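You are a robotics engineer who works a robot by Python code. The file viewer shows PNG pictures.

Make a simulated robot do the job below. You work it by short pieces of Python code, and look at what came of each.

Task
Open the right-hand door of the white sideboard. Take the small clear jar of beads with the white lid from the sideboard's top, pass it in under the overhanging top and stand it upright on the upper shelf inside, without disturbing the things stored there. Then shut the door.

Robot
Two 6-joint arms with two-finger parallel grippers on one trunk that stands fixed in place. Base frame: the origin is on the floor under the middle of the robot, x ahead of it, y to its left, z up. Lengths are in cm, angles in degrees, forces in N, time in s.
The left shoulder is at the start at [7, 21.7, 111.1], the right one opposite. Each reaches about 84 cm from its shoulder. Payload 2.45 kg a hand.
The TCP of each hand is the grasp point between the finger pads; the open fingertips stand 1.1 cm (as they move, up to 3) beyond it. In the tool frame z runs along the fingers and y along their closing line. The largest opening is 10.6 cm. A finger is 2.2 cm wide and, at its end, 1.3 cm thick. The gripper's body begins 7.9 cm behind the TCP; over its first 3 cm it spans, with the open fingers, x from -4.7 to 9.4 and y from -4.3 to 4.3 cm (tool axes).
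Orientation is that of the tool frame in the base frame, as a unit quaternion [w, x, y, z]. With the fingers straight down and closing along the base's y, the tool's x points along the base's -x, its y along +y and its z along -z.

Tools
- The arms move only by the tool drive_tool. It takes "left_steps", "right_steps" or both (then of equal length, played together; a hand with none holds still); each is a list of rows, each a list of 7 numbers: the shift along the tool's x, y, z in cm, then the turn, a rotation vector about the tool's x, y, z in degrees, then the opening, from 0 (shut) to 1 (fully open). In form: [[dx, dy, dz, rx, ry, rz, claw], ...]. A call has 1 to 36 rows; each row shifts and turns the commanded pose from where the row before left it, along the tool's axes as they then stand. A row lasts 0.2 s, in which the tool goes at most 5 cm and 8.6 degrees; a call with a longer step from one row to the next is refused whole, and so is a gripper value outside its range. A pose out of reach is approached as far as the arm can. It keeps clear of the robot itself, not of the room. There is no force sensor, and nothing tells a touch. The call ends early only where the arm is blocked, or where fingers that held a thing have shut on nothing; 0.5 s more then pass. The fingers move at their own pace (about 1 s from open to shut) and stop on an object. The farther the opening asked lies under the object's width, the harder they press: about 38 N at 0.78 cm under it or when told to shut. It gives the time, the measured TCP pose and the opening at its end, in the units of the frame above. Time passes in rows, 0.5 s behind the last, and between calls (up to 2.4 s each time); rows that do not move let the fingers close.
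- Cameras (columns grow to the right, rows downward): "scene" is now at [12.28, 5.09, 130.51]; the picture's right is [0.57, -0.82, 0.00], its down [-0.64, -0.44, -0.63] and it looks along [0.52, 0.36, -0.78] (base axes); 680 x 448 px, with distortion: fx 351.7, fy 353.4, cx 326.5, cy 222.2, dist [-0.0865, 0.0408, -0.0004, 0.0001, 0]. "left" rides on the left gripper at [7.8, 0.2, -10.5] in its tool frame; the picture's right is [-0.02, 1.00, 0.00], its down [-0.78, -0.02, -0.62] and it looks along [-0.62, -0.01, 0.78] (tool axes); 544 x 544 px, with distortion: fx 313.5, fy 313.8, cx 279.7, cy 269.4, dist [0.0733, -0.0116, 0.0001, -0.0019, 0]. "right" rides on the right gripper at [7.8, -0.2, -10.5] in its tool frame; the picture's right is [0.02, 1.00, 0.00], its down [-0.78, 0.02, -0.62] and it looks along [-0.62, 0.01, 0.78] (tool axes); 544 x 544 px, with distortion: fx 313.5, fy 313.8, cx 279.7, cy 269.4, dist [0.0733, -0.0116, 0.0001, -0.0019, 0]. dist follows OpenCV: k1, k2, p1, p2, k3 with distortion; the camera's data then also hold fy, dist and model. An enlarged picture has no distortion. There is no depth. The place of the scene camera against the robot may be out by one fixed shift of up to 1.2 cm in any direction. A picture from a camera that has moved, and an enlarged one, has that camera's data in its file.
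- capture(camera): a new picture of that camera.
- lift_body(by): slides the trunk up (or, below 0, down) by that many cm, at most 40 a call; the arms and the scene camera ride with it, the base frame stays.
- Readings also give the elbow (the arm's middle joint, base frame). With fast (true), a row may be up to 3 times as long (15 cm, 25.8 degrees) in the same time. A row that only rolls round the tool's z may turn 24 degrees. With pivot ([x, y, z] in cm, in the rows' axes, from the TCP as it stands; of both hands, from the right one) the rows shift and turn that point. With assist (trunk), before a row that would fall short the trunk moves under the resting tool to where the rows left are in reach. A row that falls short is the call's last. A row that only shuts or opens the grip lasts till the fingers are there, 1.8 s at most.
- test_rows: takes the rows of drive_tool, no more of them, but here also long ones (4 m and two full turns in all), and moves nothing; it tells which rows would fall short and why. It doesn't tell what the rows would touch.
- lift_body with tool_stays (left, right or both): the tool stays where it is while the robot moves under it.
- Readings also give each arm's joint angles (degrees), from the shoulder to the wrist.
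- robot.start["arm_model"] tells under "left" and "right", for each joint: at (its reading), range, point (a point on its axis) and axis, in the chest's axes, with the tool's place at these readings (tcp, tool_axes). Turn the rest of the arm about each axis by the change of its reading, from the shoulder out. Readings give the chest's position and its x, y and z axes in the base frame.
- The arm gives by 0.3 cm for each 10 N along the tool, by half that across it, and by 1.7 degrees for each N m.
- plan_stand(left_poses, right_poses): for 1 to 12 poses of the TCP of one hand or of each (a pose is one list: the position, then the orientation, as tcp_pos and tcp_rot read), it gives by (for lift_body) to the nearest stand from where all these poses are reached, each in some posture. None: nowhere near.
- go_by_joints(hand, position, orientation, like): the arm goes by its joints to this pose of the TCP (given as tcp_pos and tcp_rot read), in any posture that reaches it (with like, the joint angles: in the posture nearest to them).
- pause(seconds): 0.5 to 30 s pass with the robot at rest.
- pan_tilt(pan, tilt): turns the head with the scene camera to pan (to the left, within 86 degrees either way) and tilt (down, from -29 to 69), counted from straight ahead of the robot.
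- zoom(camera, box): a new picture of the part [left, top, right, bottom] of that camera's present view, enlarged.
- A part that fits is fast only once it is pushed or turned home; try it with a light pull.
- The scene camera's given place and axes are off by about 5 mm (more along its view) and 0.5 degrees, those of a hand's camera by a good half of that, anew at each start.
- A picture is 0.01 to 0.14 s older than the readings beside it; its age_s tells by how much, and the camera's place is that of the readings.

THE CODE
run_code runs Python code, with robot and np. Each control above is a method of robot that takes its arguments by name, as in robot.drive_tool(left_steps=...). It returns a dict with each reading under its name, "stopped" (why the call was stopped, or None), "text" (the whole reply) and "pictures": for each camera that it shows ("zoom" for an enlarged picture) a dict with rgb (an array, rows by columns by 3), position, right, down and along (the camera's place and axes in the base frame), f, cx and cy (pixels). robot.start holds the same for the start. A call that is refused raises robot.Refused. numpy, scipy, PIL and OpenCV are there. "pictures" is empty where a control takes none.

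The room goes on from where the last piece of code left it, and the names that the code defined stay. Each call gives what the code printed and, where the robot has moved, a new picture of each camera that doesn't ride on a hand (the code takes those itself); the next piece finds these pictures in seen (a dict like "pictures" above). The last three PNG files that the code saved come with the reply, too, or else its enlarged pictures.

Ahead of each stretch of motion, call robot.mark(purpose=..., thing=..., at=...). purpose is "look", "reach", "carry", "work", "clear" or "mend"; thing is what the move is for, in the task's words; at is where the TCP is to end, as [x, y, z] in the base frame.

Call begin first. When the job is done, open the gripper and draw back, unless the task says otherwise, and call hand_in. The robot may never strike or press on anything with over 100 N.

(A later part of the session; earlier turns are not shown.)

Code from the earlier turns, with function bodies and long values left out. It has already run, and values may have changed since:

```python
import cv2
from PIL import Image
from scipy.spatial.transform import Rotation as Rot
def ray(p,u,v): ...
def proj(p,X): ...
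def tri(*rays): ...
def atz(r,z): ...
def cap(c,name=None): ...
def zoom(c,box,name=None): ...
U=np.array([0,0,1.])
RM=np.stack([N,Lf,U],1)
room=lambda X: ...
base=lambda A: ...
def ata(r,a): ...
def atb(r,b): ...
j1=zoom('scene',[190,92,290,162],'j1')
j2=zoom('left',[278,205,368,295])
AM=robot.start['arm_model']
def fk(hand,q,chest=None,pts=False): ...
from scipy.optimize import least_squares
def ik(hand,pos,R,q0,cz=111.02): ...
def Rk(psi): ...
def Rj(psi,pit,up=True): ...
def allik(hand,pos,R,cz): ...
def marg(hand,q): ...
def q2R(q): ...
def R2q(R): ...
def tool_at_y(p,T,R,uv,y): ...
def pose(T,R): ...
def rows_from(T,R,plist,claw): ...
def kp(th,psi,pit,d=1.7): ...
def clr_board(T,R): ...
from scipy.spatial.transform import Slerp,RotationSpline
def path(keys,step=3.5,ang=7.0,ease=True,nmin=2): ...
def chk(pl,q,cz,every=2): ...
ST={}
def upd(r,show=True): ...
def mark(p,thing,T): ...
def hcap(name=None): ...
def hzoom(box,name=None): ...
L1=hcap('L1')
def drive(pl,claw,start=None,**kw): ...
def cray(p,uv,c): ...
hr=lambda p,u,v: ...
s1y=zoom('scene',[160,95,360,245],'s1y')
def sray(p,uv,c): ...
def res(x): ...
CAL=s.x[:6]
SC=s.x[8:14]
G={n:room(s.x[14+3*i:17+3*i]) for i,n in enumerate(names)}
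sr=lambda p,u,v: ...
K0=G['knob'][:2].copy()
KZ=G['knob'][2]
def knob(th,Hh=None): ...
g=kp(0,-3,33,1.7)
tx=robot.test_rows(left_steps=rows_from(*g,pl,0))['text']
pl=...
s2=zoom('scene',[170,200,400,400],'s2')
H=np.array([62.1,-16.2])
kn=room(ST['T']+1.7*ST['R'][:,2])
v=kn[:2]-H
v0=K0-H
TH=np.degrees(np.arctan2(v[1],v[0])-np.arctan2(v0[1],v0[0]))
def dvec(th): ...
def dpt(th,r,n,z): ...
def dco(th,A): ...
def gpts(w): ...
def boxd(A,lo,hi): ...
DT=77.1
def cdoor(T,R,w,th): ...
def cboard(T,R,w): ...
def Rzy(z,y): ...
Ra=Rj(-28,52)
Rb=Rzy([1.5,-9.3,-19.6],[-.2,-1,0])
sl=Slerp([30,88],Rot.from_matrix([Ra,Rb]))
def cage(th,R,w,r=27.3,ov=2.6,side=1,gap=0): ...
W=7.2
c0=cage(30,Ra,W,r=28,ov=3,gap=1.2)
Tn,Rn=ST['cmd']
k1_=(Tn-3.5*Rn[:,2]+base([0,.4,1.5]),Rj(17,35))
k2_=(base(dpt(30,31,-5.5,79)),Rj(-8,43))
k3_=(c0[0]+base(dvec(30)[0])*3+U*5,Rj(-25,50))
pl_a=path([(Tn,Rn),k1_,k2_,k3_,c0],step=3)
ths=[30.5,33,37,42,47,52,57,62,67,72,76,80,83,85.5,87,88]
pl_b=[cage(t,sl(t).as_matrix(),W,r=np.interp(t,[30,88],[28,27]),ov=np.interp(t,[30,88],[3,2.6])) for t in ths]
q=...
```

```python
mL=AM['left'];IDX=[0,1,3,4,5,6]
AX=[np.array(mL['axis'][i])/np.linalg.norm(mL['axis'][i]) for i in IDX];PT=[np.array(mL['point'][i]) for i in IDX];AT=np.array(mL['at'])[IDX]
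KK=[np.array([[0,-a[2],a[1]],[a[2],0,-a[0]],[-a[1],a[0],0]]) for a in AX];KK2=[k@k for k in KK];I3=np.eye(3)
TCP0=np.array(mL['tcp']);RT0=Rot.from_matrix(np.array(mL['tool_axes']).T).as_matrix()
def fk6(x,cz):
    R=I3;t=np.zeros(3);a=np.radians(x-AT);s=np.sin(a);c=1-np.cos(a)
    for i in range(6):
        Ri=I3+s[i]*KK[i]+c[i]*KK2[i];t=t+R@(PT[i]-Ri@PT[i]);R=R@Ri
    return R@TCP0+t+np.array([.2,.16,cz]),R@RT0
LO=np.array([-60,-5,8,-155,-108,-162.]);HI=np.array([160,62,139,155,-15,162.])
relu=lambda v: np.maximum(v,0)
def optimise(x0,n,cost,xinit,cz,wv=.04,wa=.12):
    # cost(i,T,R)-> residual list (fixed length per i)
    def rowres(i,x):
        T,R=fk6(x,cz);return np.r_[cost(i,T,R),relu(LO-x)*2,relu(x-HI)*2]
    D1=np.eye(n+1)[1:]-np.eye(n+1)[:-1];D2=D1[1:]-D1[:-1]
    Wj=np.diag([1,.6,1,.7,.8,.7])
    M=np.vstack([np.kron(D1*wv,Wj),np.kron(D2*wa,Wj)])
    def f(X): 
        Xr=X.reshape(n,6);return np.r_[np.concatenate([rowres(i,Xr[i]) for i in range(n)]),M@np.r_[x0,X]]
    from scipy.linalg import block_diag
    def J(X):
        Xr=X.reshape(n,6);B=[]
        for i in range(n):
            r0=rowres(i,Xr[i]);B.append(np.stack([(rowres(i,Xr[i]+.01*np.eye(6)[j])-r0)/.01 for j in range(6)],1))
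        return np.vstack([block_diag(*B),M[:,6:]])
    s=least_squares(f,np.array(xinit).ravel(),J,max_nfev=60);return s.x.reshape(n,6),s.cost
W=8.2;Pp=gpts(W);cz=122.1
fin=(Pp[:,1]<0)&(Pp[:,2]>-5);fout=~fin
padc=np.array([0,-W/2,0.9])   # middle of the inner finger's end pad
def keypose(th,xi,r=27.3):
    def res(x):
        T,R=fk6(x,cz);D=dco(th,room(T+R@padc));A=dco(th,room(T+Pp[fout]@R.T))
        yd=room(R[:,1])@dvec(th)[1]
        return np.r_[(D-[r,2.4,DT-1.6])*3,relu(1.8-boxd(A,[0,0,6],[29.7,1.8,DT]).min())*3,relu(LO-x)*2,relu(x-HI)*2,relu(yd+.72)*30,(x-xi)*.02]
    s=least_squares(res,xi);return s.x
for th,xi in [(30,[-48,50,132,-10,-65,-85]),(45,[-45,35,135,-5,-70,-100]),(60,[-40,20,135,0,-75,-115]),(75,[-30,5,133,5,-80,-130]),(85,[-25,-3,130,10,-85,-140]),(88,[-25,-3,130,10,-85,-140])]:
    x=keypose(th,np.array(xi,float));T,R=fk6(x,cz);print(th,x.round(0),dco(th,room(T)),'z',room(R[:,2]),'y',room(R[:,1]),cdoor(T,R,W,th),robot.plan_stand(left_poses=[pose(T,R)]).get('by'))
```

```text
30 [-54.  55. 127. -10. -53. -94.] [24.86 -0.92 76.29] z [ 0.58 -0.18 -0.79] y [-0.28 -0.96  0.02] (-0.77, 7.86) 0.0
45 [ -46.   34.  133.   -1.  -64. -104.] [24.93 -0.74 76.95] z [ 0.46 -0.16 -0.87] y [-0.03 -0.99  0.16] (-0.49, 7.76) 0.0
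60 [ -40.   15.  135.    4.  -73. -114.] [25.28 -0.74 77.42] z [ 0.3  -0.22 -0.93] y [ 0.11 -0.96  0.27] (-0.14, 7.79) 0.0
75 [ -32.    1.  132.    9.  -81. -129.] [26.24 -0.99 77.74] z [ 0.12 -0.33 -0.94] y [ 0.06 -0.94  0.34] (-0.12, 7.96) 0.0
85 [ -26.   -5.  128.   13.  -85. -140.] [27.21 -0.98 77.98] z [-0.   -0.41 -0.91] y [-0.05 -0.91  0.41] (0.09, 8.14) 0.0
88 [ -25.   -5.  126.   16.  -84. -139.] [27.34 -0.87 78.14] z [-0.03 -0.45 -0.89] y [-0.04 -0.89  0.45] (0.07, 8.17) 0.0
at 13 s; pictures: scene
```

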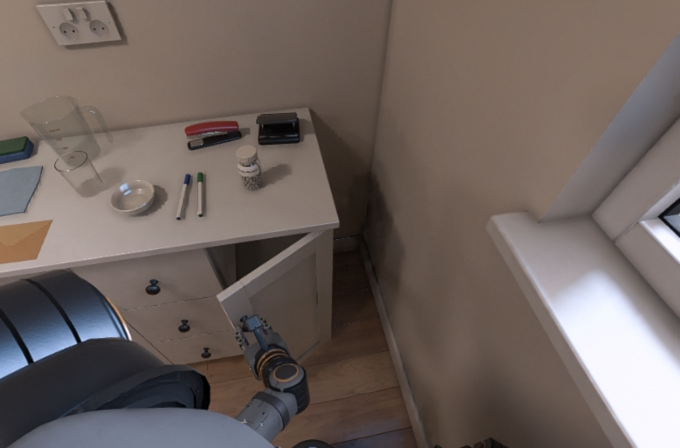

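```python
KX={}
for th,xi in [(30,[-48,50,132,-10,-65,-85]),(45,[-45,35,135,-5,-70,-100]),(60,[-40,20,135,0,-75,-115]),(75,[-30,5,133,5,-80,-130]),(88,[-25,-3,130,10,-85,-140])]:
    KX[th]=fk6(keypose(th,np.array(xi,float)),cz)
kt=list(KX);sl=Slerp(kt,Rot.from_matrix([KX[t][1] for t in kt]));kr=[dco(t,room(KX[t][0]))[0] for t in kt]
Rc=Rj(-12,56)
c0=cage(30,Rc,W,r=24.6,ov=2.9,gap=.9)
qc,e=ik('left',*c0,[-54,55,0,127,-10,-53,-94],cz);print(qc,e,cdoor(*c0,W,30))
x0=ik('left',*ST['cmd'],ST['q'],cz)[0][IDX];n=11
need=[.6,1.6,2.2,2.3,2.3,2.3,2.3,2.0,1.3,.9,.5]
def cost(i,T,R):
    A=dco(30,room(T+Pp@R.T))
    o=[relu(need[i]-boxd(A,[0,0,6],[29.7,1.8,DT]))[Pp[:,2]>-2]*2,relu(min(need[i],1.5)-boxd(A,[25.4,-3.2,KZ-1.6],[28.6,-1.5,KZ+1.6]))[Pp[:,2]>-2]*2]
    if i==n-1: o+=[(T-c0[0])*20,Rot.from_matrix(R@c0[1].T).as_rotvec()*300]
    return np.concatenate(o)
via=np.array([-48,25,139,-20,-68,-90.])
xi=np.array([np.array([np.interp(s,[0,.65,1],[x0[j],via[j],qc[IDX][j]]) for j in range(6)]) for s in np.arange(1,n+1)/n])
X,c=optimise(x0,n,cost,xi,cz);print(c)
pl_a=[fk6(x,cz) for x in X]
for x,(T,R) in zip(X,pl_a): print(dco(30,room(T)),x.round(0),cdoor(T,R,W,30),cboard(T,R,W))
ths=[30.5,33,37,42,47,52,57,62,67,72,76,80,83,85.5,87,88]
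sl=Slerp(kt,Rot.from_matrix([Rc]+[KX[t][1] for t in kt[1:]]))
pl_b=[cage(t,sl(t).as_matrix(),W,r=np.interp(t,kt,kr),ov=np.interp(t,[30,88],[2.9,2.8])) for t in ths]
q=qc
for t,(T,R) in zip(ths,pl_b):
    q,e=ik('left',T,R,q,cz);print(t,dco(t,room(T)),q.round(0),round(e,2),cdoor(T,R,W,t),cdoor(T,R,W,t+3))
rw=np.array(rows_from(*ST['cmd'],pl_a+pl_b,.78));print(np.linalg.norm(rw[:,:3],axis=1),np.linalg.norm(rw[:,3:6],axis=1))
print(robot.test_rows(left_steps=rw.tolist())['text'])
```

```text
[-51.86  64.25   0.   126.11  -0.07 -55.92 -88.47] 6.620228077621926e-13 (-0.02, 8.23)
4.228461156719785
[27.89 -2.78 68.27] [-37.  -1. 103. -63. -55. -85.] (1.41, 1.55) 14.9
[28.65 -2.64 70.41] [-42.   3. 111. -54. -55. -92.] (1.6, 1.45) 14.23
[29.48 -2.95 72.51] [-47.   7. 119. -47. -56. -97.] (2.19, 3.2) 14.21
[29.95 -3.26 74.76] [ -51.   12.  125.  -40.  -58. -100.] (2.77, 5.5) 14.28
[29.93 -3.78 76.92] [ -54.   18.  131.  -34.  -61. -101.] (2.99, 7.78) 14.63
[29.14 -4.33 78.88] [ -56.   24.  136.  -29.  -64. -101.] (2.29, 9.95) 14.94
[27.09 -4.55 80.7 ] [ -56.   32.  139.  -24.  -65. -100.] (2.29, 11.41) 14.06
[24.76 -4.08 81.54] [-54.  41. 139. -20. -65. -98.] (2.0, 12.11) 12.05
[23.43 -2.54 80.84] [-52.  50. 136. -15. -63. -95.] (1.4, 11.7) 9.66
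[23.18 -0.3  79.17] [-51.  58. 131.  -8. -60. -93.] (0.88, 10.87) 7.46
[24.57  1.2  76.48] [-51.  63. 126.  -0. -56. -90.] (0.0, 8.2) 7.36
30.5 [24.86  0.32 76.56] [-52.  60.   0. 127.  -1. -57. -91.] 0.0 (0.02, 8.15) (-0.16, 8.12)
33 [24.87  0.23 76.72] [-51.  58.   0. 129.  -1. -58. -92.] 0.0 (0.09, 8.38) (0.03, 8.34)
37 [24.89 -0.05 76.96] [-50.  52.   0. 131.  -0. -60. -94.] 0.0 (-0.0, 8.46) (0.47, 8.69)
42 [24.91 -0.16 77.25] [-48.  44.   0. 133.   1. -63. -98.] 0.0 (-0.0, 8.42) (0.77, 9.12)
47 [24.97 -0.3  77.49] [ -46.   36.    0.  134.    2.  -65. -102.] 0.0 (0.01, 8.37) (1.11, 9.12)
52 [25.09 -0.51 77.67] [ -44.   29.    0.  135.    3.  -69. -107.] 0.0 (0.0, 8.29) (1.46, 9.0)
57 [25.21 -0.63 77.81] [ -41.   21.    0.  136.    5.  -72. -111.] 0.0 (0.0, 8.25) (1.46, 8.93)
62 [25.41 -0.64 77.92] [ -39.   15.    0.  135.    6.  -75. -115.] 0.0 (0.0, 8.29) (1.45, 8.96)
67 [25.73 -0.74 78.02] [ -37.    9.    0.  135.    7.  -77. -121.] 0.0 (0.0, 8.32) (1.46, 9.0)
72 [26.05 -0.82 78.1 ] [ -34.    4.    0.  134.    9.  -80. -126.] 0.0 (-0.0, 8.36) (1.46, 9.04)
76 [26.32 -0.88 78.18] [ -32.    1.    0.  132.   10.  -82. -130.] 0.0 (0.0, 8.39) (1.47, 9.07)
80 [26.66 -0.94 78.3 ] [ -30.   -2.    0.  131.   11.  -83. -134.] 0.0 (-0.0, 8.44) (1.47, 9.12)
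83 [26.91 -0.96 78.4 ] [ -28.   -4.    0.  130.   13.  -84. -136.] 0.0 (-0.0, 8.47) (1.48, 9.15)
85.5 [27.12 -0.97 78.47] [ -26.   -5.    0.  128.   14.  -84. -138.] 0.0 (0.0, 8.5) (1.48, 9.18)
87 [27.25 -0.97 78.52] [ -25.   -5.    0.  128.   15.  -85. -139.] 0.0 (0.0, 8.52) (1.4, 9.16)
88 [27.34 -0.93 78.56] [ -25.   -5.    0.  127.   16.  -85. -139.] 0.0 (0.0, 8.53) (1.37, 9.15)
[2.37 2.28 2.27 2.33 2.21 2.19 2.74 2.53 2.15 2.8  3.37 1.14 1.18 2.04
 2.3  2.32 2.41 2.32 2.22 2.34 2.36 1.9  1.93 1.44 1.2  0.72 0.45] [4.58 4.81 4.39 3.72 3.32 3.39 4.67 5.43 4.46 3.42 6.05 0.64 2.48 3.96
 4.95 4.78 4.73 4.73 4.01 3.98 3.98 3.29 3.84 2.88 2.4  1.44 0.96]
every row is in reach
at 13 s; pictures: scene
```

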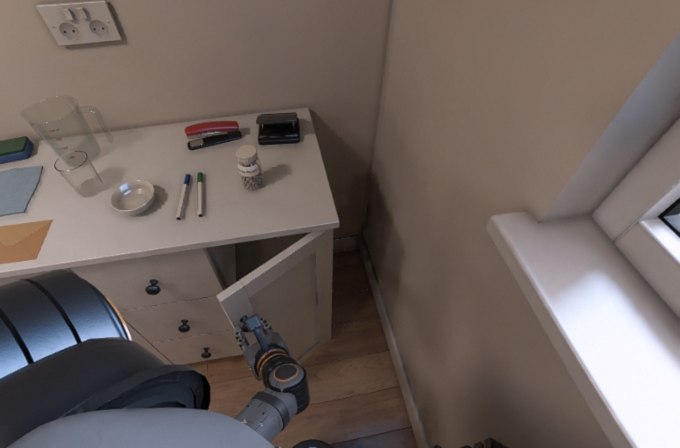

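```python
W=9.5;Pp=gpts(W);fin=(Pp[:,1]<0)&(Pp[:,2]>-6);fout=~fin;zt=Pp[:,2].max();print(zt)
tipc=np.array([0,-W/2,zt]);DB=([0,0,6],[29.7,1.8,DT])
def keyres(th,T,R,gap=0,rt=27.3):
    D=dco(th,room(T+R@tipc));A=dco(th,room(T+Pp@R.T));d=boxd(A,*DB)
    return np.r_[(D[0]-rt)*2,(D[2]-(DT-2.3))*4,relu(2.0+gap-D[1])*4,(d[fin].min()-gap)*5,relu(2.6-gap-d[fout].min())*3]
def keypose(th,xi,gap=0):
    def res(x):
        T,R=fk6(x,cz);return np.r_[keyres(th,T,R,gap),relu(LO-x)*2,relu(x-HI)*2,(x-xi)*.03]
    return least_squares(res,xi).x
xc=keypose(30,np.array([-50,58,128,-5,-60,-95.]),1.1);c0=fk6(xc,cz);print(xc,keyres(30,*c0,1.1),cdoor(*c0,W,30),room(c0[1][:,2]),room(c0[1][:,1]))
n=11;need=[.6,1.9,2.4,2.5,2.5,2.5,2.3,2.0,1.5,1.2,.9]
def cost(i,T,R):
    A=dco(30,room(T+Pp@R.T))
    o=[relu(need[i]-boxd(A,*DB))[Pp[:,2]>-3]*2,relu(min(need[i],1.5)-boxd(A,[25.4,-3.2,KZ-1.6],[28.6,-1.5,KZ+1.6]))[Pp[:,2]>-3]*2]
    if i==0: o+=[(T-(ST['T']-1.2*ST['R'][:,2]+.3*U))*3]
    if i==n-1: o+=[(T-c0[0])*20,Rot.from_matrix(R@c0[1].T).as_rotvec()*300]
    return np.concatenate(o)
X,c=optimise(x0,n,cost,X,cz);print(c)
pl_a=[fk6(x,cz) for x in X]
for x,(T,R) in zip(X,pl_a): print(dco(30,room(T)),x.round(0),cdoor(T,R,W,30),cdoor(T,R,6,30),cboard(T,R,W))
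sl=Slerp(kt,Rot.from_matrix([c0[1]]+[KX[t][1] for t in kt[1:]]))
def cage2(th,R):
    s=least_squares(lambda T: keyres(th,T,R)[:4],base(dpt(th,27.3,3,DT-2.3))-R@tipc);return s.x,R
pl_b=[cage2(t,sl(t).as_matrix()) for t in ths]
q=np.insert(X[-1],2,0)
for t,(T,R) in zip(ths,pl_b):
    q,e=ik('left',T,R,q,cz);print(t,dco(t,room(T)),q.round(0),round(e,2),cdoor(T,R,W,t),cdoor(T,R,W,t+3))
rw=np.array(rows_from(*ST['cmd'],pl_a+pl_b,.9));print(np.linalg.norm(rw[:,:3],axis=1),np.linalg.norm(rw[:,3:6],axis=1))
print(robot.test_rows(left_steps=rw.tolist())['text'])
```

```text
1.4787937743190662
[-51.9   59.27 125.04  -3.63 -53.41 -98.38] [ 0.    0.01  0.   -0.01  0.01] (1.1, 7.58) [ 0.56 -0.14 -0.82] [-0.32 -0.95 -0.05]
0.6109788896599763
[27.25 -4.64 67.34] [-36.  -4. 102. -64. -54. -81.] (2.82, 3.03) (1.44, 1.11) 16.0
[27.94 -4.3  68.21] [-40.  -1. 107. -57. -52. -84.] (2.9, 2.68) (1.15, 0.85) 15.7
[28.55 -3.49 68.97] [-44.   5. 111. -49. -50. -87.] (2.88, 2.21) (0.87, 0.29) 15.32
[28.95 -2.68 69.64] [-47.  12. 114. -42. -48. -90.] (2.75, 1.95) (0.95, 0.28) 15.05
[29.12 -2.03 70.26] [-50.  20. 116. -35. -47. -92.] (2.59, 2.1) (0.81, 0.81) 14.76
[29.05 -1.48 70.87] [-52.  27. 118. -28. -47. -94.] (2.5, 2.48) (0.64, 1.34) 13.76
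[28.65 -0.87 71.6 ] [-53.  35. 120. -22. -47. -96.] (2.3, 3.03) (0.51, 1.96) 12.58
[27.84 -0.24 72.51] [-53.  42. 121. -17. -48. -97.] (2.0, 3.91) (0.26, 2.81) 11.25
[26.83  0.29 73.54] [-53.  48. 122. -12. -50. -98.] (1.61, 5.05) (-0.07, 3.93) 9.93
[25.79  0.67 74.63] [-53.  54. 124.  -8. -52. -98.] (1.19, 6.29) (-0.35, 5.21) 8.46
[24.77  0.89 75.75] [-52.  59. 125.  -4. -53. -98.] (1.1, 7.58) (-0.29, 6.54) 7.23
30.5 [24.77 -1.06 75.98] [ -51.   51.    0.  127.   -5.  -56. -105.] 0.0 (-0.29, 7.94) (0.84, 7.72)
33 [24.76 -1.09 76.1 ] [ -50.   48.    0.  129.   -4.  -58. -105.] 0.0 (-0.31, 8.24) (0.85, 8.02)
37 [24.76 -0.99 76.4 ] [ -49.   44.    0.  130.   -3.  -60. -105.] 0.0 (-0.24, 8.27) (1.0, 8.58)
42 [24.75 -0.82 76.8 ] [ -47.   38.    0.  132.   -1.  -63. -104.] 0.0 (-0.1, 8.32) (1.23, 9.09)
47 [24.8  -0.67 76.95] [ -45.   32.    0.  133.    0.  -65. -106.] 0.0 (-0.0, 8.25) (1.49, 9.02)
52 [24.94 -0.9  77.15] [ -43.   25.    0.  134.    2.  -69. -110.] 0.0 (0.0, 8.2) (1.53, 8.93)
57 [25.06 -1.13 77.34] [ -40.   17.    0.  135.    3.  -72. -114.] 0.0 (0.0, 8.16) (1.48, 8.85)
62 [25.27 -1.2  77.48] [ -38.   11.    0.  134.    4.  -75. -118.] 0.0 (-0.0, 8.21) (1.47, 8.91)
67 [25.62 -1.38 77.61] [ -36.    5.    0.  134.    5.  -77. -124.] 0.0 (-0.0, 8.27) (1.47, 8.96)
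72 [25.96 -1.53 77.73] [ -33.    0.    0.  133.    6.  -80. -129.] 0.0 (0.0, 8.33) (1.48, 9.01)
76 [26.26 -1.64 77.83] [ -31.   -3.    0.  131.    8.  -82. -132.] 0.0 (0.0, 8.37) (1.48, 9.05)
80 [26.64 -1.73 77.97] [ -29.   -5.    0.  130.    9.  -83. -136.] 0.0 (0.0, 8.4) (1.48, 9.09)
83 [26.91 -1.76 78.07] [ -27.   -6.    0.  128.   11.  -84. -138.] 0.0 (0.02, 8.43) (1.5, 9.12)
85.5 [27.13 -1.75 78.16] [ -25.   -7.    0.  127.   12.  -84. -139.] 0.0 (0.05, 8.46) (1.54, 9.15)
87 [27.25 -1.73 78.21] [ -24.   -7.    0.  126.   13.  -85. -140.] 0.0 (0.07, 8.48) (1.47, 9.14)
88 [27.34 -1.7  78.24] [ -24.   -7.    0.  126.   14.  -85. -141.] 0.0 (0.07, 8.48) (1.44, 9.11)
[1.52 1.17 1.26 1.13 0.92 0.83 1.03 1.38 1.53 1.56 1.53 2.18 1.11 1.67
 2.02 2.02 2.41 2.41 2.28 2.41 2.41 1.94 1.96 1.44 1.18 0.7  0.45] [5.6  4.35 5.09 5.82 6.01 5.72 5.16 4.41 3.61 3.   2.74 0.73 3.66 5.85
 7.31 6.12 4.73 4.73 4.01 3.98 3.98 3.29 3.84 2.88 2.4  1.44 0.96]
every row is in reach
at 13 s; pictures: scene
```

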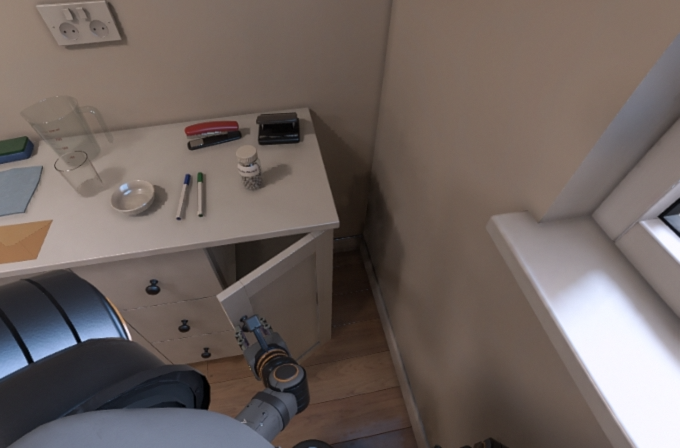

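```python
def edgepts(th):
    return np.array([dpt(th,29.7,n_,z) for n_ in(0,1.8) for z in np.arange(40,DT+.01,.53)]+[dpt(th,r_,n_,DT) for n_ in(0,1.8) for r_ in np.arange(0,29.8,.5)])
def rev(T,R,w,A):
    Q=(A@RM.T-T)@R;zt=np.interp(w,[0,3.5,5.3,6.54,8,10.57],[3,2.95,2.75,2.55,2.15,1.0]);Qa=Q.copy();Qa[:,1]=abs(Q[:,1])
    return [round(float(v),1) for v in (boxd(Qa,[-1.2,w/2,zt-6.5],[1.2,w/2+2.2,zt]).min(),boxd(Qa,[-1.3,0,-8],[1.3,w/2+2.8,zt-6.3]).min(),boxd(Q,[-4.7,-4.5,-25],[4.7,4.5,-7.9]).min(),boxd(Q,[0,-1.8,-14],[9.8,2,-8.5]).min())]
ok=True
for T,R in pl_a:
    v=rev(T,R,W,edgepts(30));print(v);ok&=min(v)>.7
for t,(T,R) in list(zip(ths,pl_b))[::3]: print(t,rev(T,R,W,edgepts(t)))
if ok:
    mark('reach','edge of the right-hand door',pl_a[-1][0])
    hold=(ST['cmd'][0]+.7*(ST['T']-ST['cmd'][0]),ST['cmd'][1])
    r=drive([hold,hold,hold]+pl_a[:6],.9)
    L6=hcap('L6');s3=zoom('scene',[170,200,400,400],'s3')
```

```text
[2.8, 7.2, 7.6, 5.9]
[2.9, 6.7, 6.8, 5.6]
[2.9, 5.7, 5.7, 5.1]
[3.0, 4.8, 4.8, 4.8]
[2.8, 3.9, 4.1, 4.5]
[2.5, 3.1, 3.8, 4.4]
[2.3, 2.2, 3.7, 4.3]
[2.0, 0.9, 3.6, 4.2]
[1.6, 0.7, 3.8, 4.4]
[1.2, 0.9, 4.0, 4.8]
[1.0, 2.0, 4.4, 5.8]
30.5 [-0.3, 2.4, 5.4, 6.7]
42 [-0.2, 2.8, 5.7, 7.0]
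57 [0.1, 3.2, 6.3, 7.6]
72 [0.6, 3.7, 6.7, 8.0]
83 [1.0, 4.1, 7.1, 8.1]
88 [1.1, 4.3, 7.3, 8.1]
at 13 s; pictures: none, as the robot has not moved
```

```python
for i,dz in zip((6,7,8,9),(.3,.6,.7,.5)): pl_a[i]=(pl_a[i][0]+U*dz,pl_a[i][1])
mark('reach','edge of the right-hand door',pl_a[-1][0])
hold=(ST['cmd'][0]+.7*(ST['T']-ST['cmd'][0]),ST['cmd'][1])
r=drive([hold,hold]+pl_a[:6],[.45]+[.9]*7)
L6=hcap('L6');s3=zoom('scene',[170,200,400,400],'s3')
```

```text
t 15.9 stopped None room [46.24  8.12 70.75] z [ 0.66 -0.07 -0.75] w 9.53 q [-51.6  27.3   0.  118.5 -27.9 -47.3 -94.5] cz 122.04
err [-0.06 -0.1  -0.12] [-0.08 -0.17 -0.12]
at 16 s; pictures: scene, L6.png, s3.png
```

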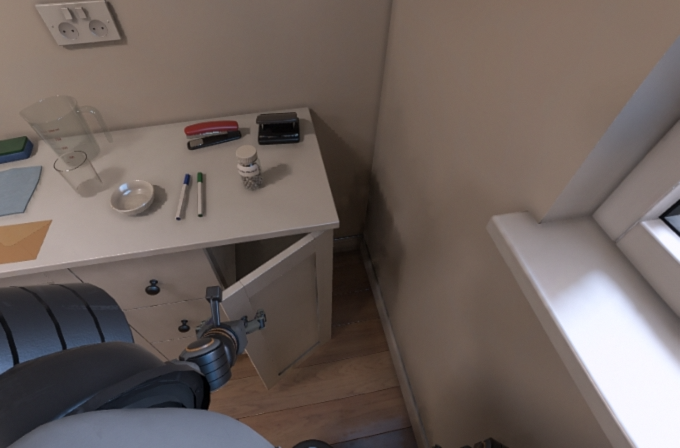

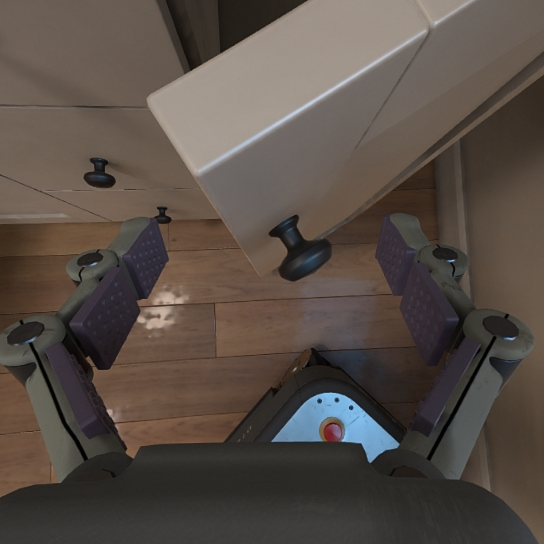

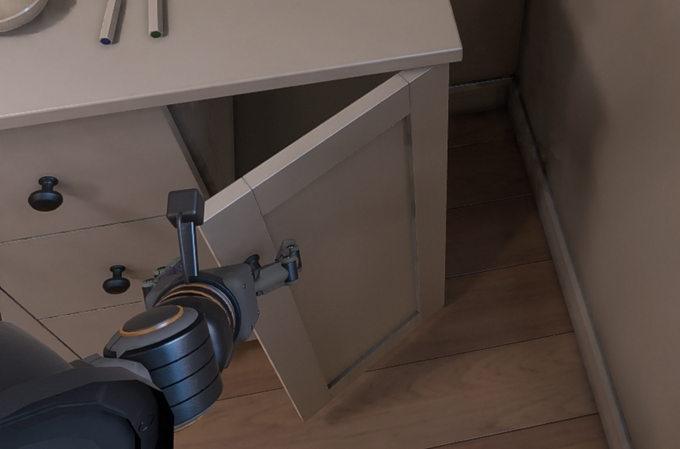

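```python
for a,b in [((196,174),(199,223)),((147,98),(190,210))]:
    X_,e=tri(hr(L6,*a),sr(s2,*b));print(dco(30,room(X_)),e)
X_,e=tri(hr(L6,312,348),hr(L1,233,323));print('base corner',X_,room(X_),e,np.linalg.norm(room(X_)[:2]-H))
X_,e=tri(hr(L6,332,432),hr(L1,208,383));print('estop',X_,e)
for z in (5,10,15,20,25):
    print(z,[round(np.linalg.norm(room(atz(hr(p,*uv),z))[:2]-H),1) for p,uv in [(L6,(312,348)),(L6,(345,370)),(L6,(380,402)),(L1,(233,323)),(L1,(246,350))]])
X_,e=tri(hr(L6,261,276),sr(s3,305,422));print('door bottom',dco(30,room(X_)),e)
hzoom([220,310,420,450],'b1');
```

```text
[29.75 -0.33 78.32] [0.03, 0.03]
[29.64  2.59 76.19] [0.07, 0.07]
base corner [22.14 18.2   1.57] [28.51 -2.94  1.57] [0.09, 0.09] 36.11482345718615
estop [14.75 11.67 25.29] [0.1, 0.1]
5 [np.float64(35.6), np.float64(39.0), np.float64(46.6), np.float64(35.4), np.float64(39.3)]
10 [np.float64(35.0), np.float64(37.9), np.float64(44.7), np.float64(34.4), np.float64(37.8)]
15 [np.float64(34.3), np.float64(36.8), np.float64(42.8), np.float64(33.4), np.float64(36.4)]
20 [np.float64(33.8), np.float64(35.7), np.float64(41.0), np.float64(32.4), np.float64(35.0)]
25 [np.float64(33.2), np.float64(34.8), np.float64(39.3), np.float64(31.4), np.float64(33.7)]
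door bottom [29.46  0.2   7.38] [0.14, 0.14]
at 16 s; pictures: b1.png
```

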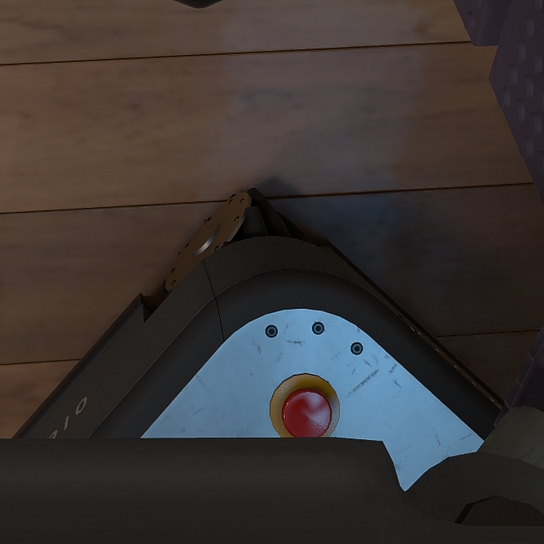

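```python
cs=[dco(30,room(atz(hr(L6,*uv),DT))) for uv in [(196,174),(147,98),(430,27)]];print(cs)
if abs(cs[0][1])<.5 and abs(cs[1][1]-1.8)<.5 and abs(cs[0][0]-29.7)<.5:
    mark('work','right-hand door',pl_b[-1][0])
    mid=((pl_a[-1][0]+pl_b[0][0])/2,pl_a[-1][1])
    r=drive(pl_a[6:]+[mid]+pl_b,.9)
    L7=hcap('L7');s4=zoom('scene',[170,200,400,400],'s4')
```

```text
[array([29.7 ,  0.16, 77.1 ]), array([29.69,  1.9 , 77.1 ]), array([24.07,  0.14, 77.1 ])]
t 20.7 stopped None room [ 34.84 -16.93  78.49] z [-0.03 -0.45 -0.89] w 9.53 q [ -23.6   -7.6    0.   126.3   13.8  -85.9 -140.6] cz 122.07
err [0.12 0.01 0.25] [-0.01 -0.24  0.23]
at 21 s; pictures: scene, L7.png, s4.png
```

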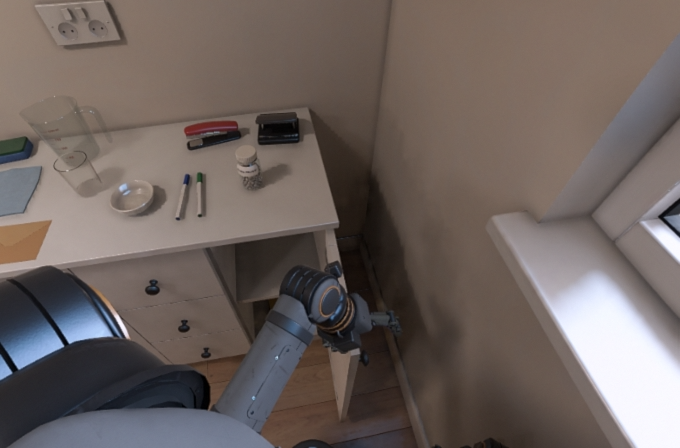

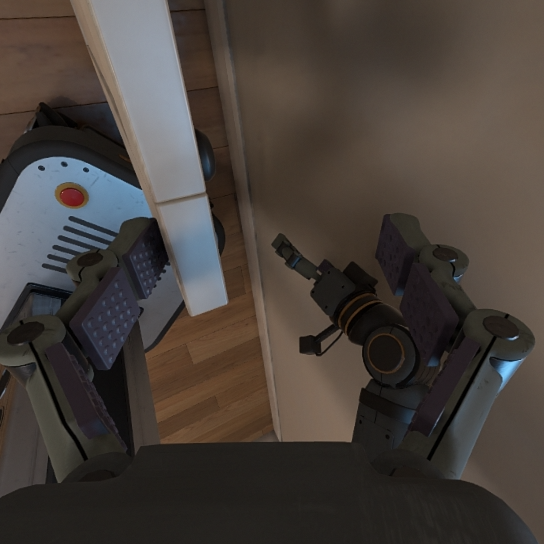

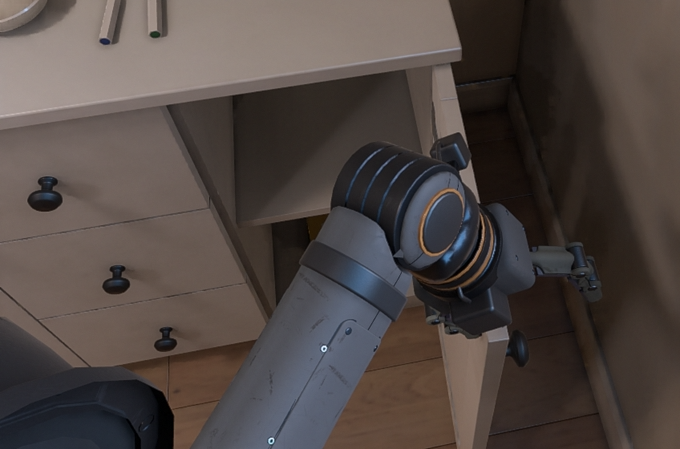

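```python
def bright(p,name,g=.6):
    a=p['rgb']/255.;a=np.clip(a/np.percentile(a,99),0,1)**g;Image.fromarray((a*255).astype(np.uint8)).save(name+'.png')
s5=zoom('scene',[195,225,345,335]);bright(s5,'s5')
for b in (11.5,12,12.5,13,13.5): print(b,room(atb(sr(s4,238,221),b)),room(atb(sr(s4,233,97),b)))
for z in (40,45,50,55): print(z,[room(atz(sr(s4,*uv),z)) for uv in [(238,221),(233,97),(330,206),(405,72),(421,148)]])
A=room(atz(hr(L7,228,303),DT));print(A, np.degrees(np.arctan2(H[0]-A[0],A[1]-H[1])),room(atz(hr(L7,168,0),DT)))
```

```text
11.5 [63.04 11.5  47.93] [83.13 11.5  48.29]
12 [64.53 12.   45.2 ] [85.2  12.   45.58]
12.5 [66.01 12.5  42.47] [87.28 12.5  42.86]
13 [67.5  13.   39.74] [89.36 13.   40.14]
13.5 [68.98 13.5  37.01] [91.43 13.5  37.42]
40 [array([67.36, 12.95, 40.  ]), array([89.46, 13.03, 40.  ]), array([67.17, -0.18, 40.  ]), array([ 89.06, -14.88,  40.  ]), array([ 74.23, -14.83,  40.  ])]
45 [array([64.64, 12.04, 45.  ]), array([85.64, 12.11, 45.  ]), array([64.46, -0.44, 45.  ]), array([ 85.26, -14.41,  45.  ]), array([ 71.17, -14.36,  45.  ])]
50 [array([61.92, 11.12, 50.  ]), array([81.82, 11.19, 50.  ]), array([61.75, -0.7 , 50.  ]), array([ 81.46, -13.94,  50.  ]), array([ 68.11, -13.89,  50.  ])]
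55 [array([59.2, 10.2, 55. ]), array([78.  , 10.27, 55.  ]), array([59.04, -0.96, 55.  ]), array([ 77.66, -13.47,  55.  ]), array([ 65.05, -13.43,  55.  ])]
[ 31.63 -15.28  77.1 ] 88.27961205443113 [ 42.34 -15.69  77.1 ]
at 21 s; pictures: s5.png
```

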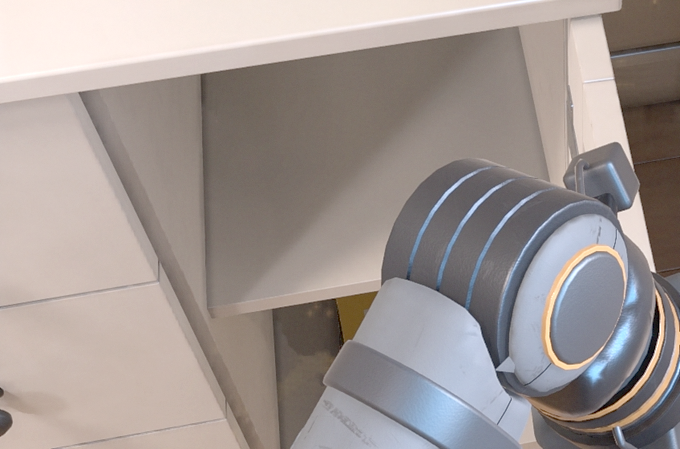

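```python
TH=88.3
JAR=G['lid'][:2].copy();ZTOP=79.2
def jp(A,psi=-5,pit=25,d=1.2):
    R=Rj(psi,pit);return base(A)-d*R[:,2],R
pre=jp([*JAR,84.3],d=10.5)
qp,e=ik('left',*pre,[-30,40,0,110,-30,-50,-90],cz);print(qp,e)
print(ik('left',*jp([*JAR,84.0]),qp,cz))
x0=ik('left',*ST['cmd'],ST['q'],cz)[0][IDX]
Tn,Rn=ST['cmd']
up1=(Tn+base([0.3,1.8,4.2]),Rn)
x1=ik('left',*up1,ST['q'],cz)[0][IDX];print(x1)
n=14;need=[.2,.9,1.5]+[2.5]*11
def cost(i,T,R):
    A=dco(TH,room(T+Pp@R.T))
    o=[relu(need[i]-boxd(A,*DB))[Pp[:,2]>-3]*2]
    if i==0:o+=[(T-(Tn+base([0,.6,1.0])))*5]
    if i==1:o+=[(T-(Tn+base([0.6,1.6,3.0])))*2]
    if i>=3:o+=[[relu(DT+3-A[:,2].min())*2]]
    if i==n-1: o+=[(T-pre[0])*20,Rot.from_matrix(R@pre[1].T).as_rotvec()*300]
    return np.concatenate(o)
xi=np.array([[np.interp(s,[0,.2,1],[x0[j],x1[j],qp[IDX][j]]) for j in range(6)] for s in np.arange(1,n+1)/n])
LO[1]=-7.5
X,c=optimise(x0,n,cost,xi,cz);print(c)
pl=[fk6(x,cz) for x in X];pl[-1]=pre
pl.insert(-1,(pre[0]*.7+pl[-2][0]*.3,pre[1]))
for x,(T,R) in zip(X,pl): print(room(T),x.round(0),cdoor(T,R,W,TH),cboard(T,R,W))
rw=np.array(rows_from(*ST['cmd'],pl,.9));print(np.linalg.norm(rw[:,:3],axis=1),np.linalg.norm(rw[:,3:6],axis=1))
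print(robot.test_rows(left_steps=rw.tolist())['text'])
for c_ in (105,100,96):
  for A in ([55,0,65],[58,0,54],[76,0,46.5]): print(c_,A,ik('left',*jp(A),qp,c_))
```

```text
[-29.14  56.87   0.   117.66 -19.39 -61.25 -89.59] 9.785550696775035e-14
(array([ -10.82,   41.88,    0.  ,   94.81,  -20.12,  -45.19, -105.64]), np.float64(1.036758405226428e-10))
[ -24.27   -1.42  133.78   18.39  -91.36 -134.81]
0.4437964734704234
[ 34.72 -16.34  79.25] [ -25.   -6.  128.   15.  -86. -138.] (0.81, 9.7) 17.87
[ 35.34 -15.37  81.22] [ -26.   -4.  132.   15.  -88. -135.] (1.89, 11.88) 18.6
[ 37.03 -14.39  82.91] [ -25.   -1.  135.   14.  -88. -132.] (3.64, 13.83) 19.04
[ 39.25 -13.31  84.12] [ -25.    4.  137.   12.  -87. -128.] (5.35, 15.54) 19.4
[ 41.61 -11.87  84.5 ] [ -25.    9.  138.   10.  -86. -125.] (6.93, 17.18) 18.09
[ 44.16 -10.22  84.46] [ -25.   14.  137.    7.  -84. -122.] (7.26, 18.75) 15.5
[46.91 -8.44 84.28] [ -25.   19.  136.    4.  -82. -118.] (6.78, 19.83) 12.77
[49.8  -6.61 84.18] [ -26.   25.  134.    1.  -79. -114.] (6.76, 21.56) 9.99
[52.79 -4.8  84.27] [ -26.   30.  132.   -3.  -77. -110.] (7.13, 23.84) 7.36
[55.81 -3.1  84.62] [ -27.   36.  129.   -6.  -74. -106.] (8.16, 26.47) 5.41
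[58.81 -1.57 85.25] [ -27.   41.  126.   -9.  -71. -102.] (9.56, 28.0) 3.99
[61.74 -0.25 86.16] [-28.  46. 124. -13. -68. -98.] (11.1, 29.91) 4.7
[64.57  0.83 87.33] [-28.  52. 121. -16. -64. -94.] (12.93, 31.71) 6.13
[66.47  1.4  88.32] [-29.  57. 118. -19. -61. -90.] (14.33, 32.43) 7.39
[1.17 2.28 2.58 2.75 2.78 3.04 3.28 3.43 3.49 3.48 3.43 3.34 3.25 2.21
 0.95] [2.11 2.02 4.07 5.23 5.67 6.06 6.31 6.41 6.39 6.29 6.14 5.99 5.86 5.76
 0.  ]
every row is in reach
105 [55, 0, 65] (array([ -38.98,   16.23,    0.  ,  123.75,  -49.82,  -50.71, -103.23]), np.float64(1.3863752554607058e-14))
105 [58, 0, 54] (array([-28.17,  12.28,   0.  ,  97.03, -64.39, -38.54, -86.83]), np.float64(5.831665873853874e-14))
105 [76, 0, 46.5] (array([ 11.85,  19.22,   0.  ,  36.63, -96.71, -21.84, -48.06]), np.float64(9.314404551205457e-14))
100 [55, 0, 65] (array([ -40.57,   23.85,    0.  ,  133.07,  -42.72,  -59.85, -105.75]), np.float64(4.7488961594278126e-14))
100 [58, 0, 54] (array([-31.98,  15.93,   0.  , 108.56, -54.32, -44.03, -95.73]), np.float64(2.752780771215346e-11))
100 [76, 0, 46.5] (array([  1.66,  22.86,   0.  ,  59.52, -60.81, -24.85, -81.37]), np.float64(6.168684653111724e-14))
96 [55, 0, 65] (array([ -41.15,   34.89,    0.  ,  139.89,  -36.4 ,  -69.91, -103.19]), np.float64(2.1549229848043248e-14))
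96 [58, 0, 54] (array([ -34.29,   20.11,    0.  ,  116.89,  -47.61,  -49.66, -100.29]), np.float64(2.1370942203524855e-13))
96 [76, 0, 46.5] (array([ -3.08,  26.29,   0.  ,  71.69, -45.15, -29.92, -94.53]), np.float64(1.4944075841785489e-12))
at 21 s; pictures: scene
```

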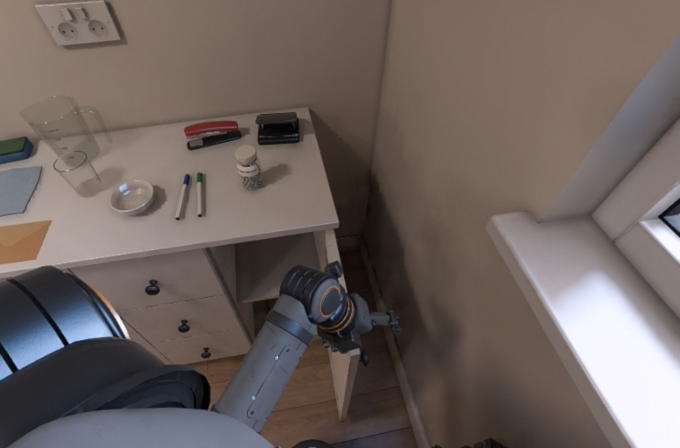

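```python
for i,dz in zip(range(4,13),(.4,.9,1.4,1.8,1.9,1.8,1.5,1.0,.5)): pl[i]=(pl[i][0]+U*dz,pl[i][1])
tx=robot.test_rows(left_steps=rows_from(*ST['cmd'],pl,.9))['text'];print(tx)
if 'every row' in tx:
    mark('reach','small clear jar of beads',jp([*JAR,84.0])[0])
    r=drive(pl,.9)
    L8=hcap('L8');s6=zoom('scene',[195,225,345,375]);bright(s6,'s6');s7=zoom('scene',[180,130,320,240],'s7')
```

```text
every row is in reach
t 24.3 stopped None room [67.25  1.46 88.35] z [ 0.9  -0.08 -0.43] w 9.53 q [-28.7  56.4   0.  117.7 -19.3 -61.3 -90.5] cz 122.04
err [-0.02 -0.18 -0.39] [ 0.07 -0.16  0.17]
at 24 s; pictures: scene, L8.png, s6.png, s7.png
```

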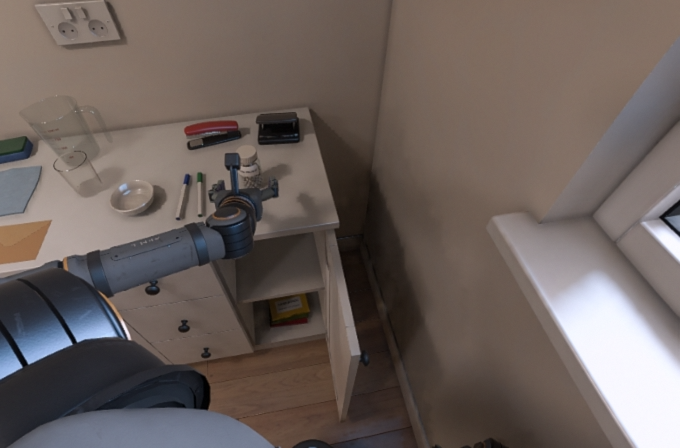

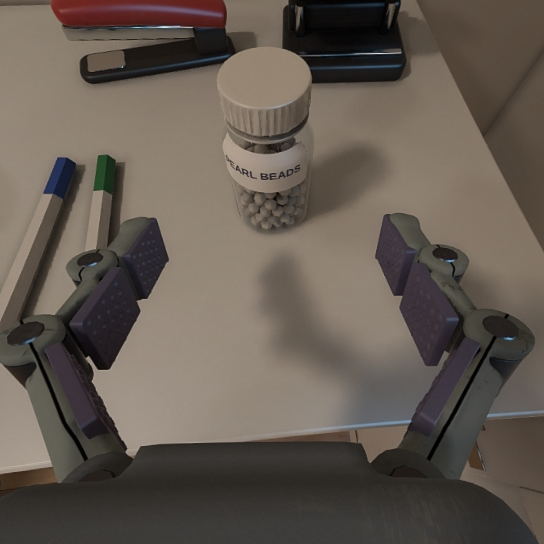

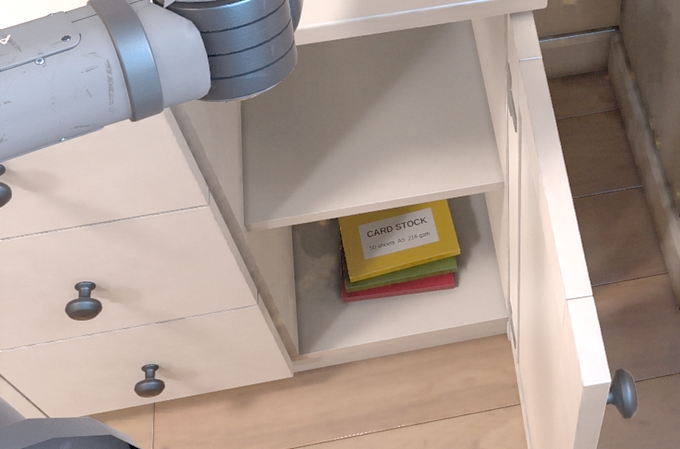

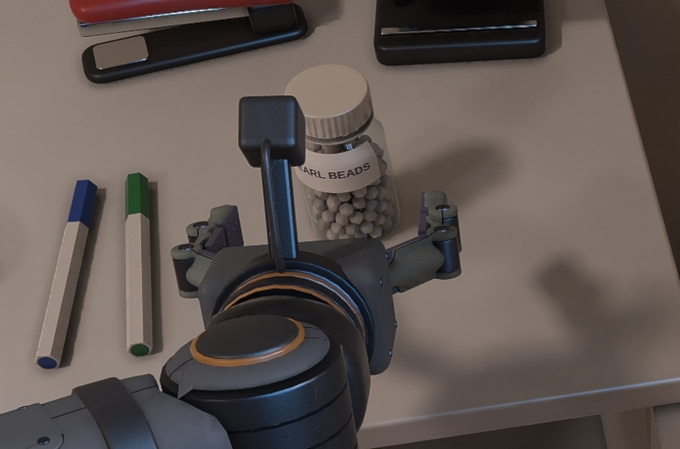

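```python
X_,e=tri(hr(L8,264.5,78),hr(j2,294,396),sr(j1,320,109),sr(s7,326,91));print('lid',room(X_),e);LIDR=room(X_)
X_,e=tri(hr(L8,264.5,78),hr(j2,294,396));print('lid',room(X_),e)
for z in (89.3,89.7,90.1): print(z,room(atz(hr(L8,264.5,78),z)),np.linalg.norm(atz(hr(L8,217.5,79),z)-atz(hr(L8,311,77),z)))
for z in (78.8,79.2,79.6): print(z,'bottom front',room(atz(hr(L8,273,234),z)),'edge',room(atz(hr(L8,300,433),z)),room(atz(sr(s1y,330,413),z)))
# overlay a cylinder
def hproj(p,X):
    R=p['R'];Rc=R@Rot.from_rotvec(np.radians(CAL[3:])).as_matrix()@R.T
    return proj(dict(p,position=p['position']+R@CAL[:3],right=Rc@p['right'],down=Rc@p['down'],along=Rc@p['along']),X)
def sproj(p,X):
    Rc=Rot.from_rotvec(np.radians(SC[3:])).as_matrix()
    return proj(dict(p,position=p['position']+SC[:3],right=Rc@p['right'],down=Rc@p['down'],along=Rc@p['along']),X)
jz=hzoom([160,30,380,250]);img=jz['rgb'].copy()
for z,rad in [(79.3,2.4),(LIDR[2],2.3),(86,2.65)]:
    for u in hproj(jz,np.array([base([LIDR[0]+rad*np.cos(t),LIDR[1]+rad*np.sin(t),z]) for t in np.linspace(0,6.28,30)])): cv2.circle(img,tuple(np.round(u).astype(int)),1,(0,255,0),-1)
Image.fromarray(img).save('jz.png')
for z in (40,41,42,43,44): print(z,[room(atz(sr(s6,*uv),z)) for uv in [(246,224),(503,182)]])
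```

```text
lid [76.73  0.84 89.74] [0.08, 0.03, 0.05, 0.05]
lid [76.65  0.89 89.86] [0.03, 0.03]
89.3 [77.5   0.88 89.3 ] 4.82715754338126
89.7 [76.88  0.9  89.7 ] 4.642319576983941
90.1 [76.25  0.92 90.1 ] 4.457481610586638
78.8 bottom front [74.81  1.11 78.8 ] edge [60.92  0.73 78.8 ] [61.99  1.5  78.8 ]
79.2 bottom front [74.55  1.12 79.2 ] edge [60.93  0.74 79.2 ] [61.67  1.45 79.2 ]
79.6 bottom front [74.29  1.12 79.6 ] edge [60.93  0.75 79.6 ] [61.35  1.41 79.6 ]
40 [array([67.15, 13.05, 40.  ]), array([ 66.78, -14.67,  40.  ])]
41 [array([66.61, 12.86, 41.  ]), array([ 66.24, -14.58,  41.  ])]
42 [array([66.07, 12.68, 42.  ]), array([ 65.71, -14.48,  42.  ])]
43 [array([65.53, 12.5 , 43.  ]), array([ 65.17, -14.39,  43.  ])]
44 [array([64.99, 12.31, 44.  ]), array([ 64.63, -14.3 ,  44.  ])]
at 24 s; pictures: jz.png
```

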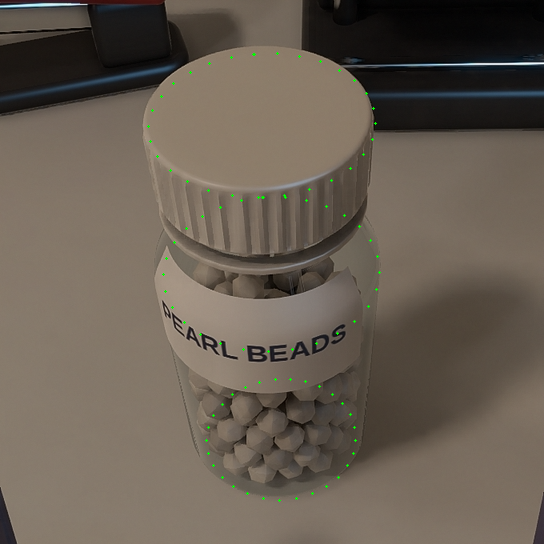

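```python
JAR=np.array([76.75,.92]);GZ=83.8
g=jp([*JAR,GZ])
pl=path([ST['cmd'],g],step=3)
r=drive(pl,np.linspace(.88,.72,len(pl)))
L9=hcap('L9')
off=ST['R'].T@(base([*JAR,GZ])-ST['T']);print(off)
if abs(off[1])<.5:
    r=drive([g],0.0)
    L10=hcap('L10');TG=ST['T'].copy();RG=ST['R'].copy()
```

```text
t 26.0 stopped None room [75.62  1.   84.26] z [ 0.9  -0.08 -0.43] w 7.61 q [ -11.4   42.4    0.    95.5  -20.1  -45.7 -105.2] cz 122.04
err [-0.05 -0.02 -0.05] [-0.02 -0.19  0.11]
[ 0.07 -0.02  1.22]
t 27.2 stopped None room [75.67  0.95 84.33] z [ 0.9  -0.08 -0.43] w 5.22 q [ -11.2   42.3    0.    95.4  -19.9  -45.7 -105.5] cz 122.04
err [-0.   -0.07  0.02] [-0.02 -0.19  0.11]
at 27 s; pictures: scene, L9.png, L10.png
```

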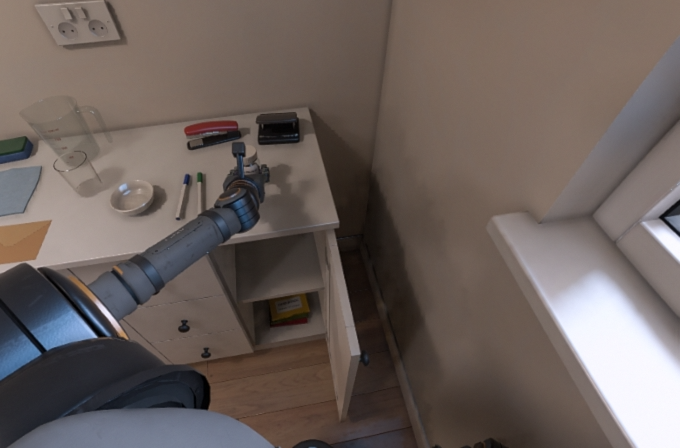

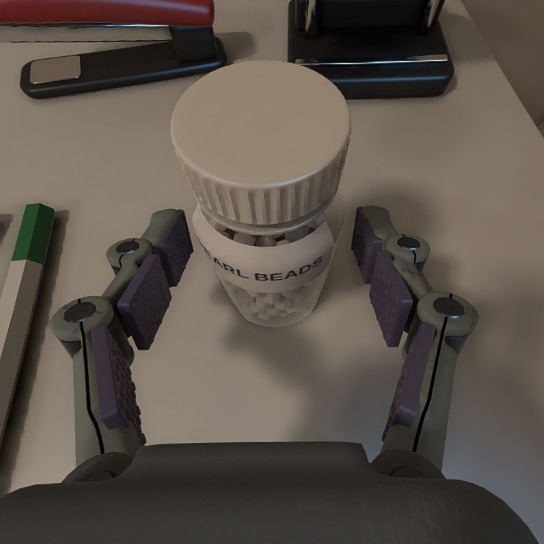

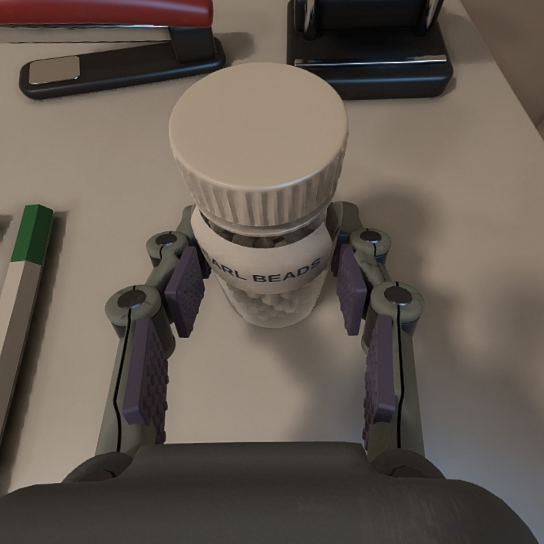

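```python
mark('carry','small clear jar of beads',jp([76,-.5,46.5])[0])
pl=path([ST['cmd'],jp([75.5,1,86.3]),jp([68,1,87.8]),jp([58,1,87]),jp([54,1,83.5]),jp([53.5,1,80])],step=3.3)
chk(pl,ST['q'],cz,1)
for T,R in pl:
    J=room(T+1.2*R[:,2]);print(round(float(np.hypot(max(61-J[0]-2.7,0),max(J[2]-4.6-79.3,0))),1),end=' ')
tx=robot.test_rows(left_steps=rows_from(*ST['cmd'],pl,0))['text'];print(tx)
if 'every row' in tx:
    r=drive(pl,0.0)
    L11=hcap('L11')
```

```text
0 [75.3  1.1 85.5] [ -12.   44.    0.   97.  -19.  -47. -105.] 0.0 [1.1, 0.0]
   1 [74.   1.1 87.1] [ -16.   48.    0.  103.  -17.  -51. -102.] 0.0 [2.6, 0.0]
   2 [71.   1.1 87.9] [-21.  51.   0. 110. -18. -55. -98.] 0.0 [3.5, 0.0]
   3 [67.5  1.1 88.3] [-27.  53.   0. 116. -20. -60. -94.] 0.0 [3.9, 2.7]
   4 [64.2  1.1 88.2] [-31.  51.   0. 122. -24. -63. -92.] 0.0 [3.8, 6.0]
   5 [60.9  1.1 88. ] [-35.  47.   0. 126. -29. -65. -93.] 0.0 [3.6, 9.3]
   6 [57.8  1.1 87.7] [-38.  40.   0. 129. -34. -65. -96.] 0.0 [3.3, 12.4]
   7 [55.   1.1 86.5] [ -41.   30.    0.  131.  -41.  -60. -100.] 0.0 [4.0, 15.2]
   8 [52.9  1.1 84. ] [ -43.   19.    0.  128.  -49.  -53. -102.] 0.0 [5.0, 17.3]
   9 [52.5  1.1 81.7] [ -42.   15.    0.  124.  -53.  -49. -100.] 0.0 [5.2, 17.7]
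   10 [52.4  1.1 80.5] [-41.  14.   0. 121. -55. -47. -99.] 0.0 [5.3, 17.8]
1.1 2.6 3.5 3.9 3.8 3.6 3.3 3.1 4.3 4.7 4.8 every row is in reach
t 29.9 stopped None room [52.51  1.   80.68] z [ 0.9  -0.08 -0.42] w 5.22 q [-41.5  13.5   0.  121.9 -55.3 -47.3 -99.2] cz 122.11
err [ 0.09 -0.09  0.17] [ 0.06 -0.01  0.12]
at 30 s; pictures: scene, L11.png
```

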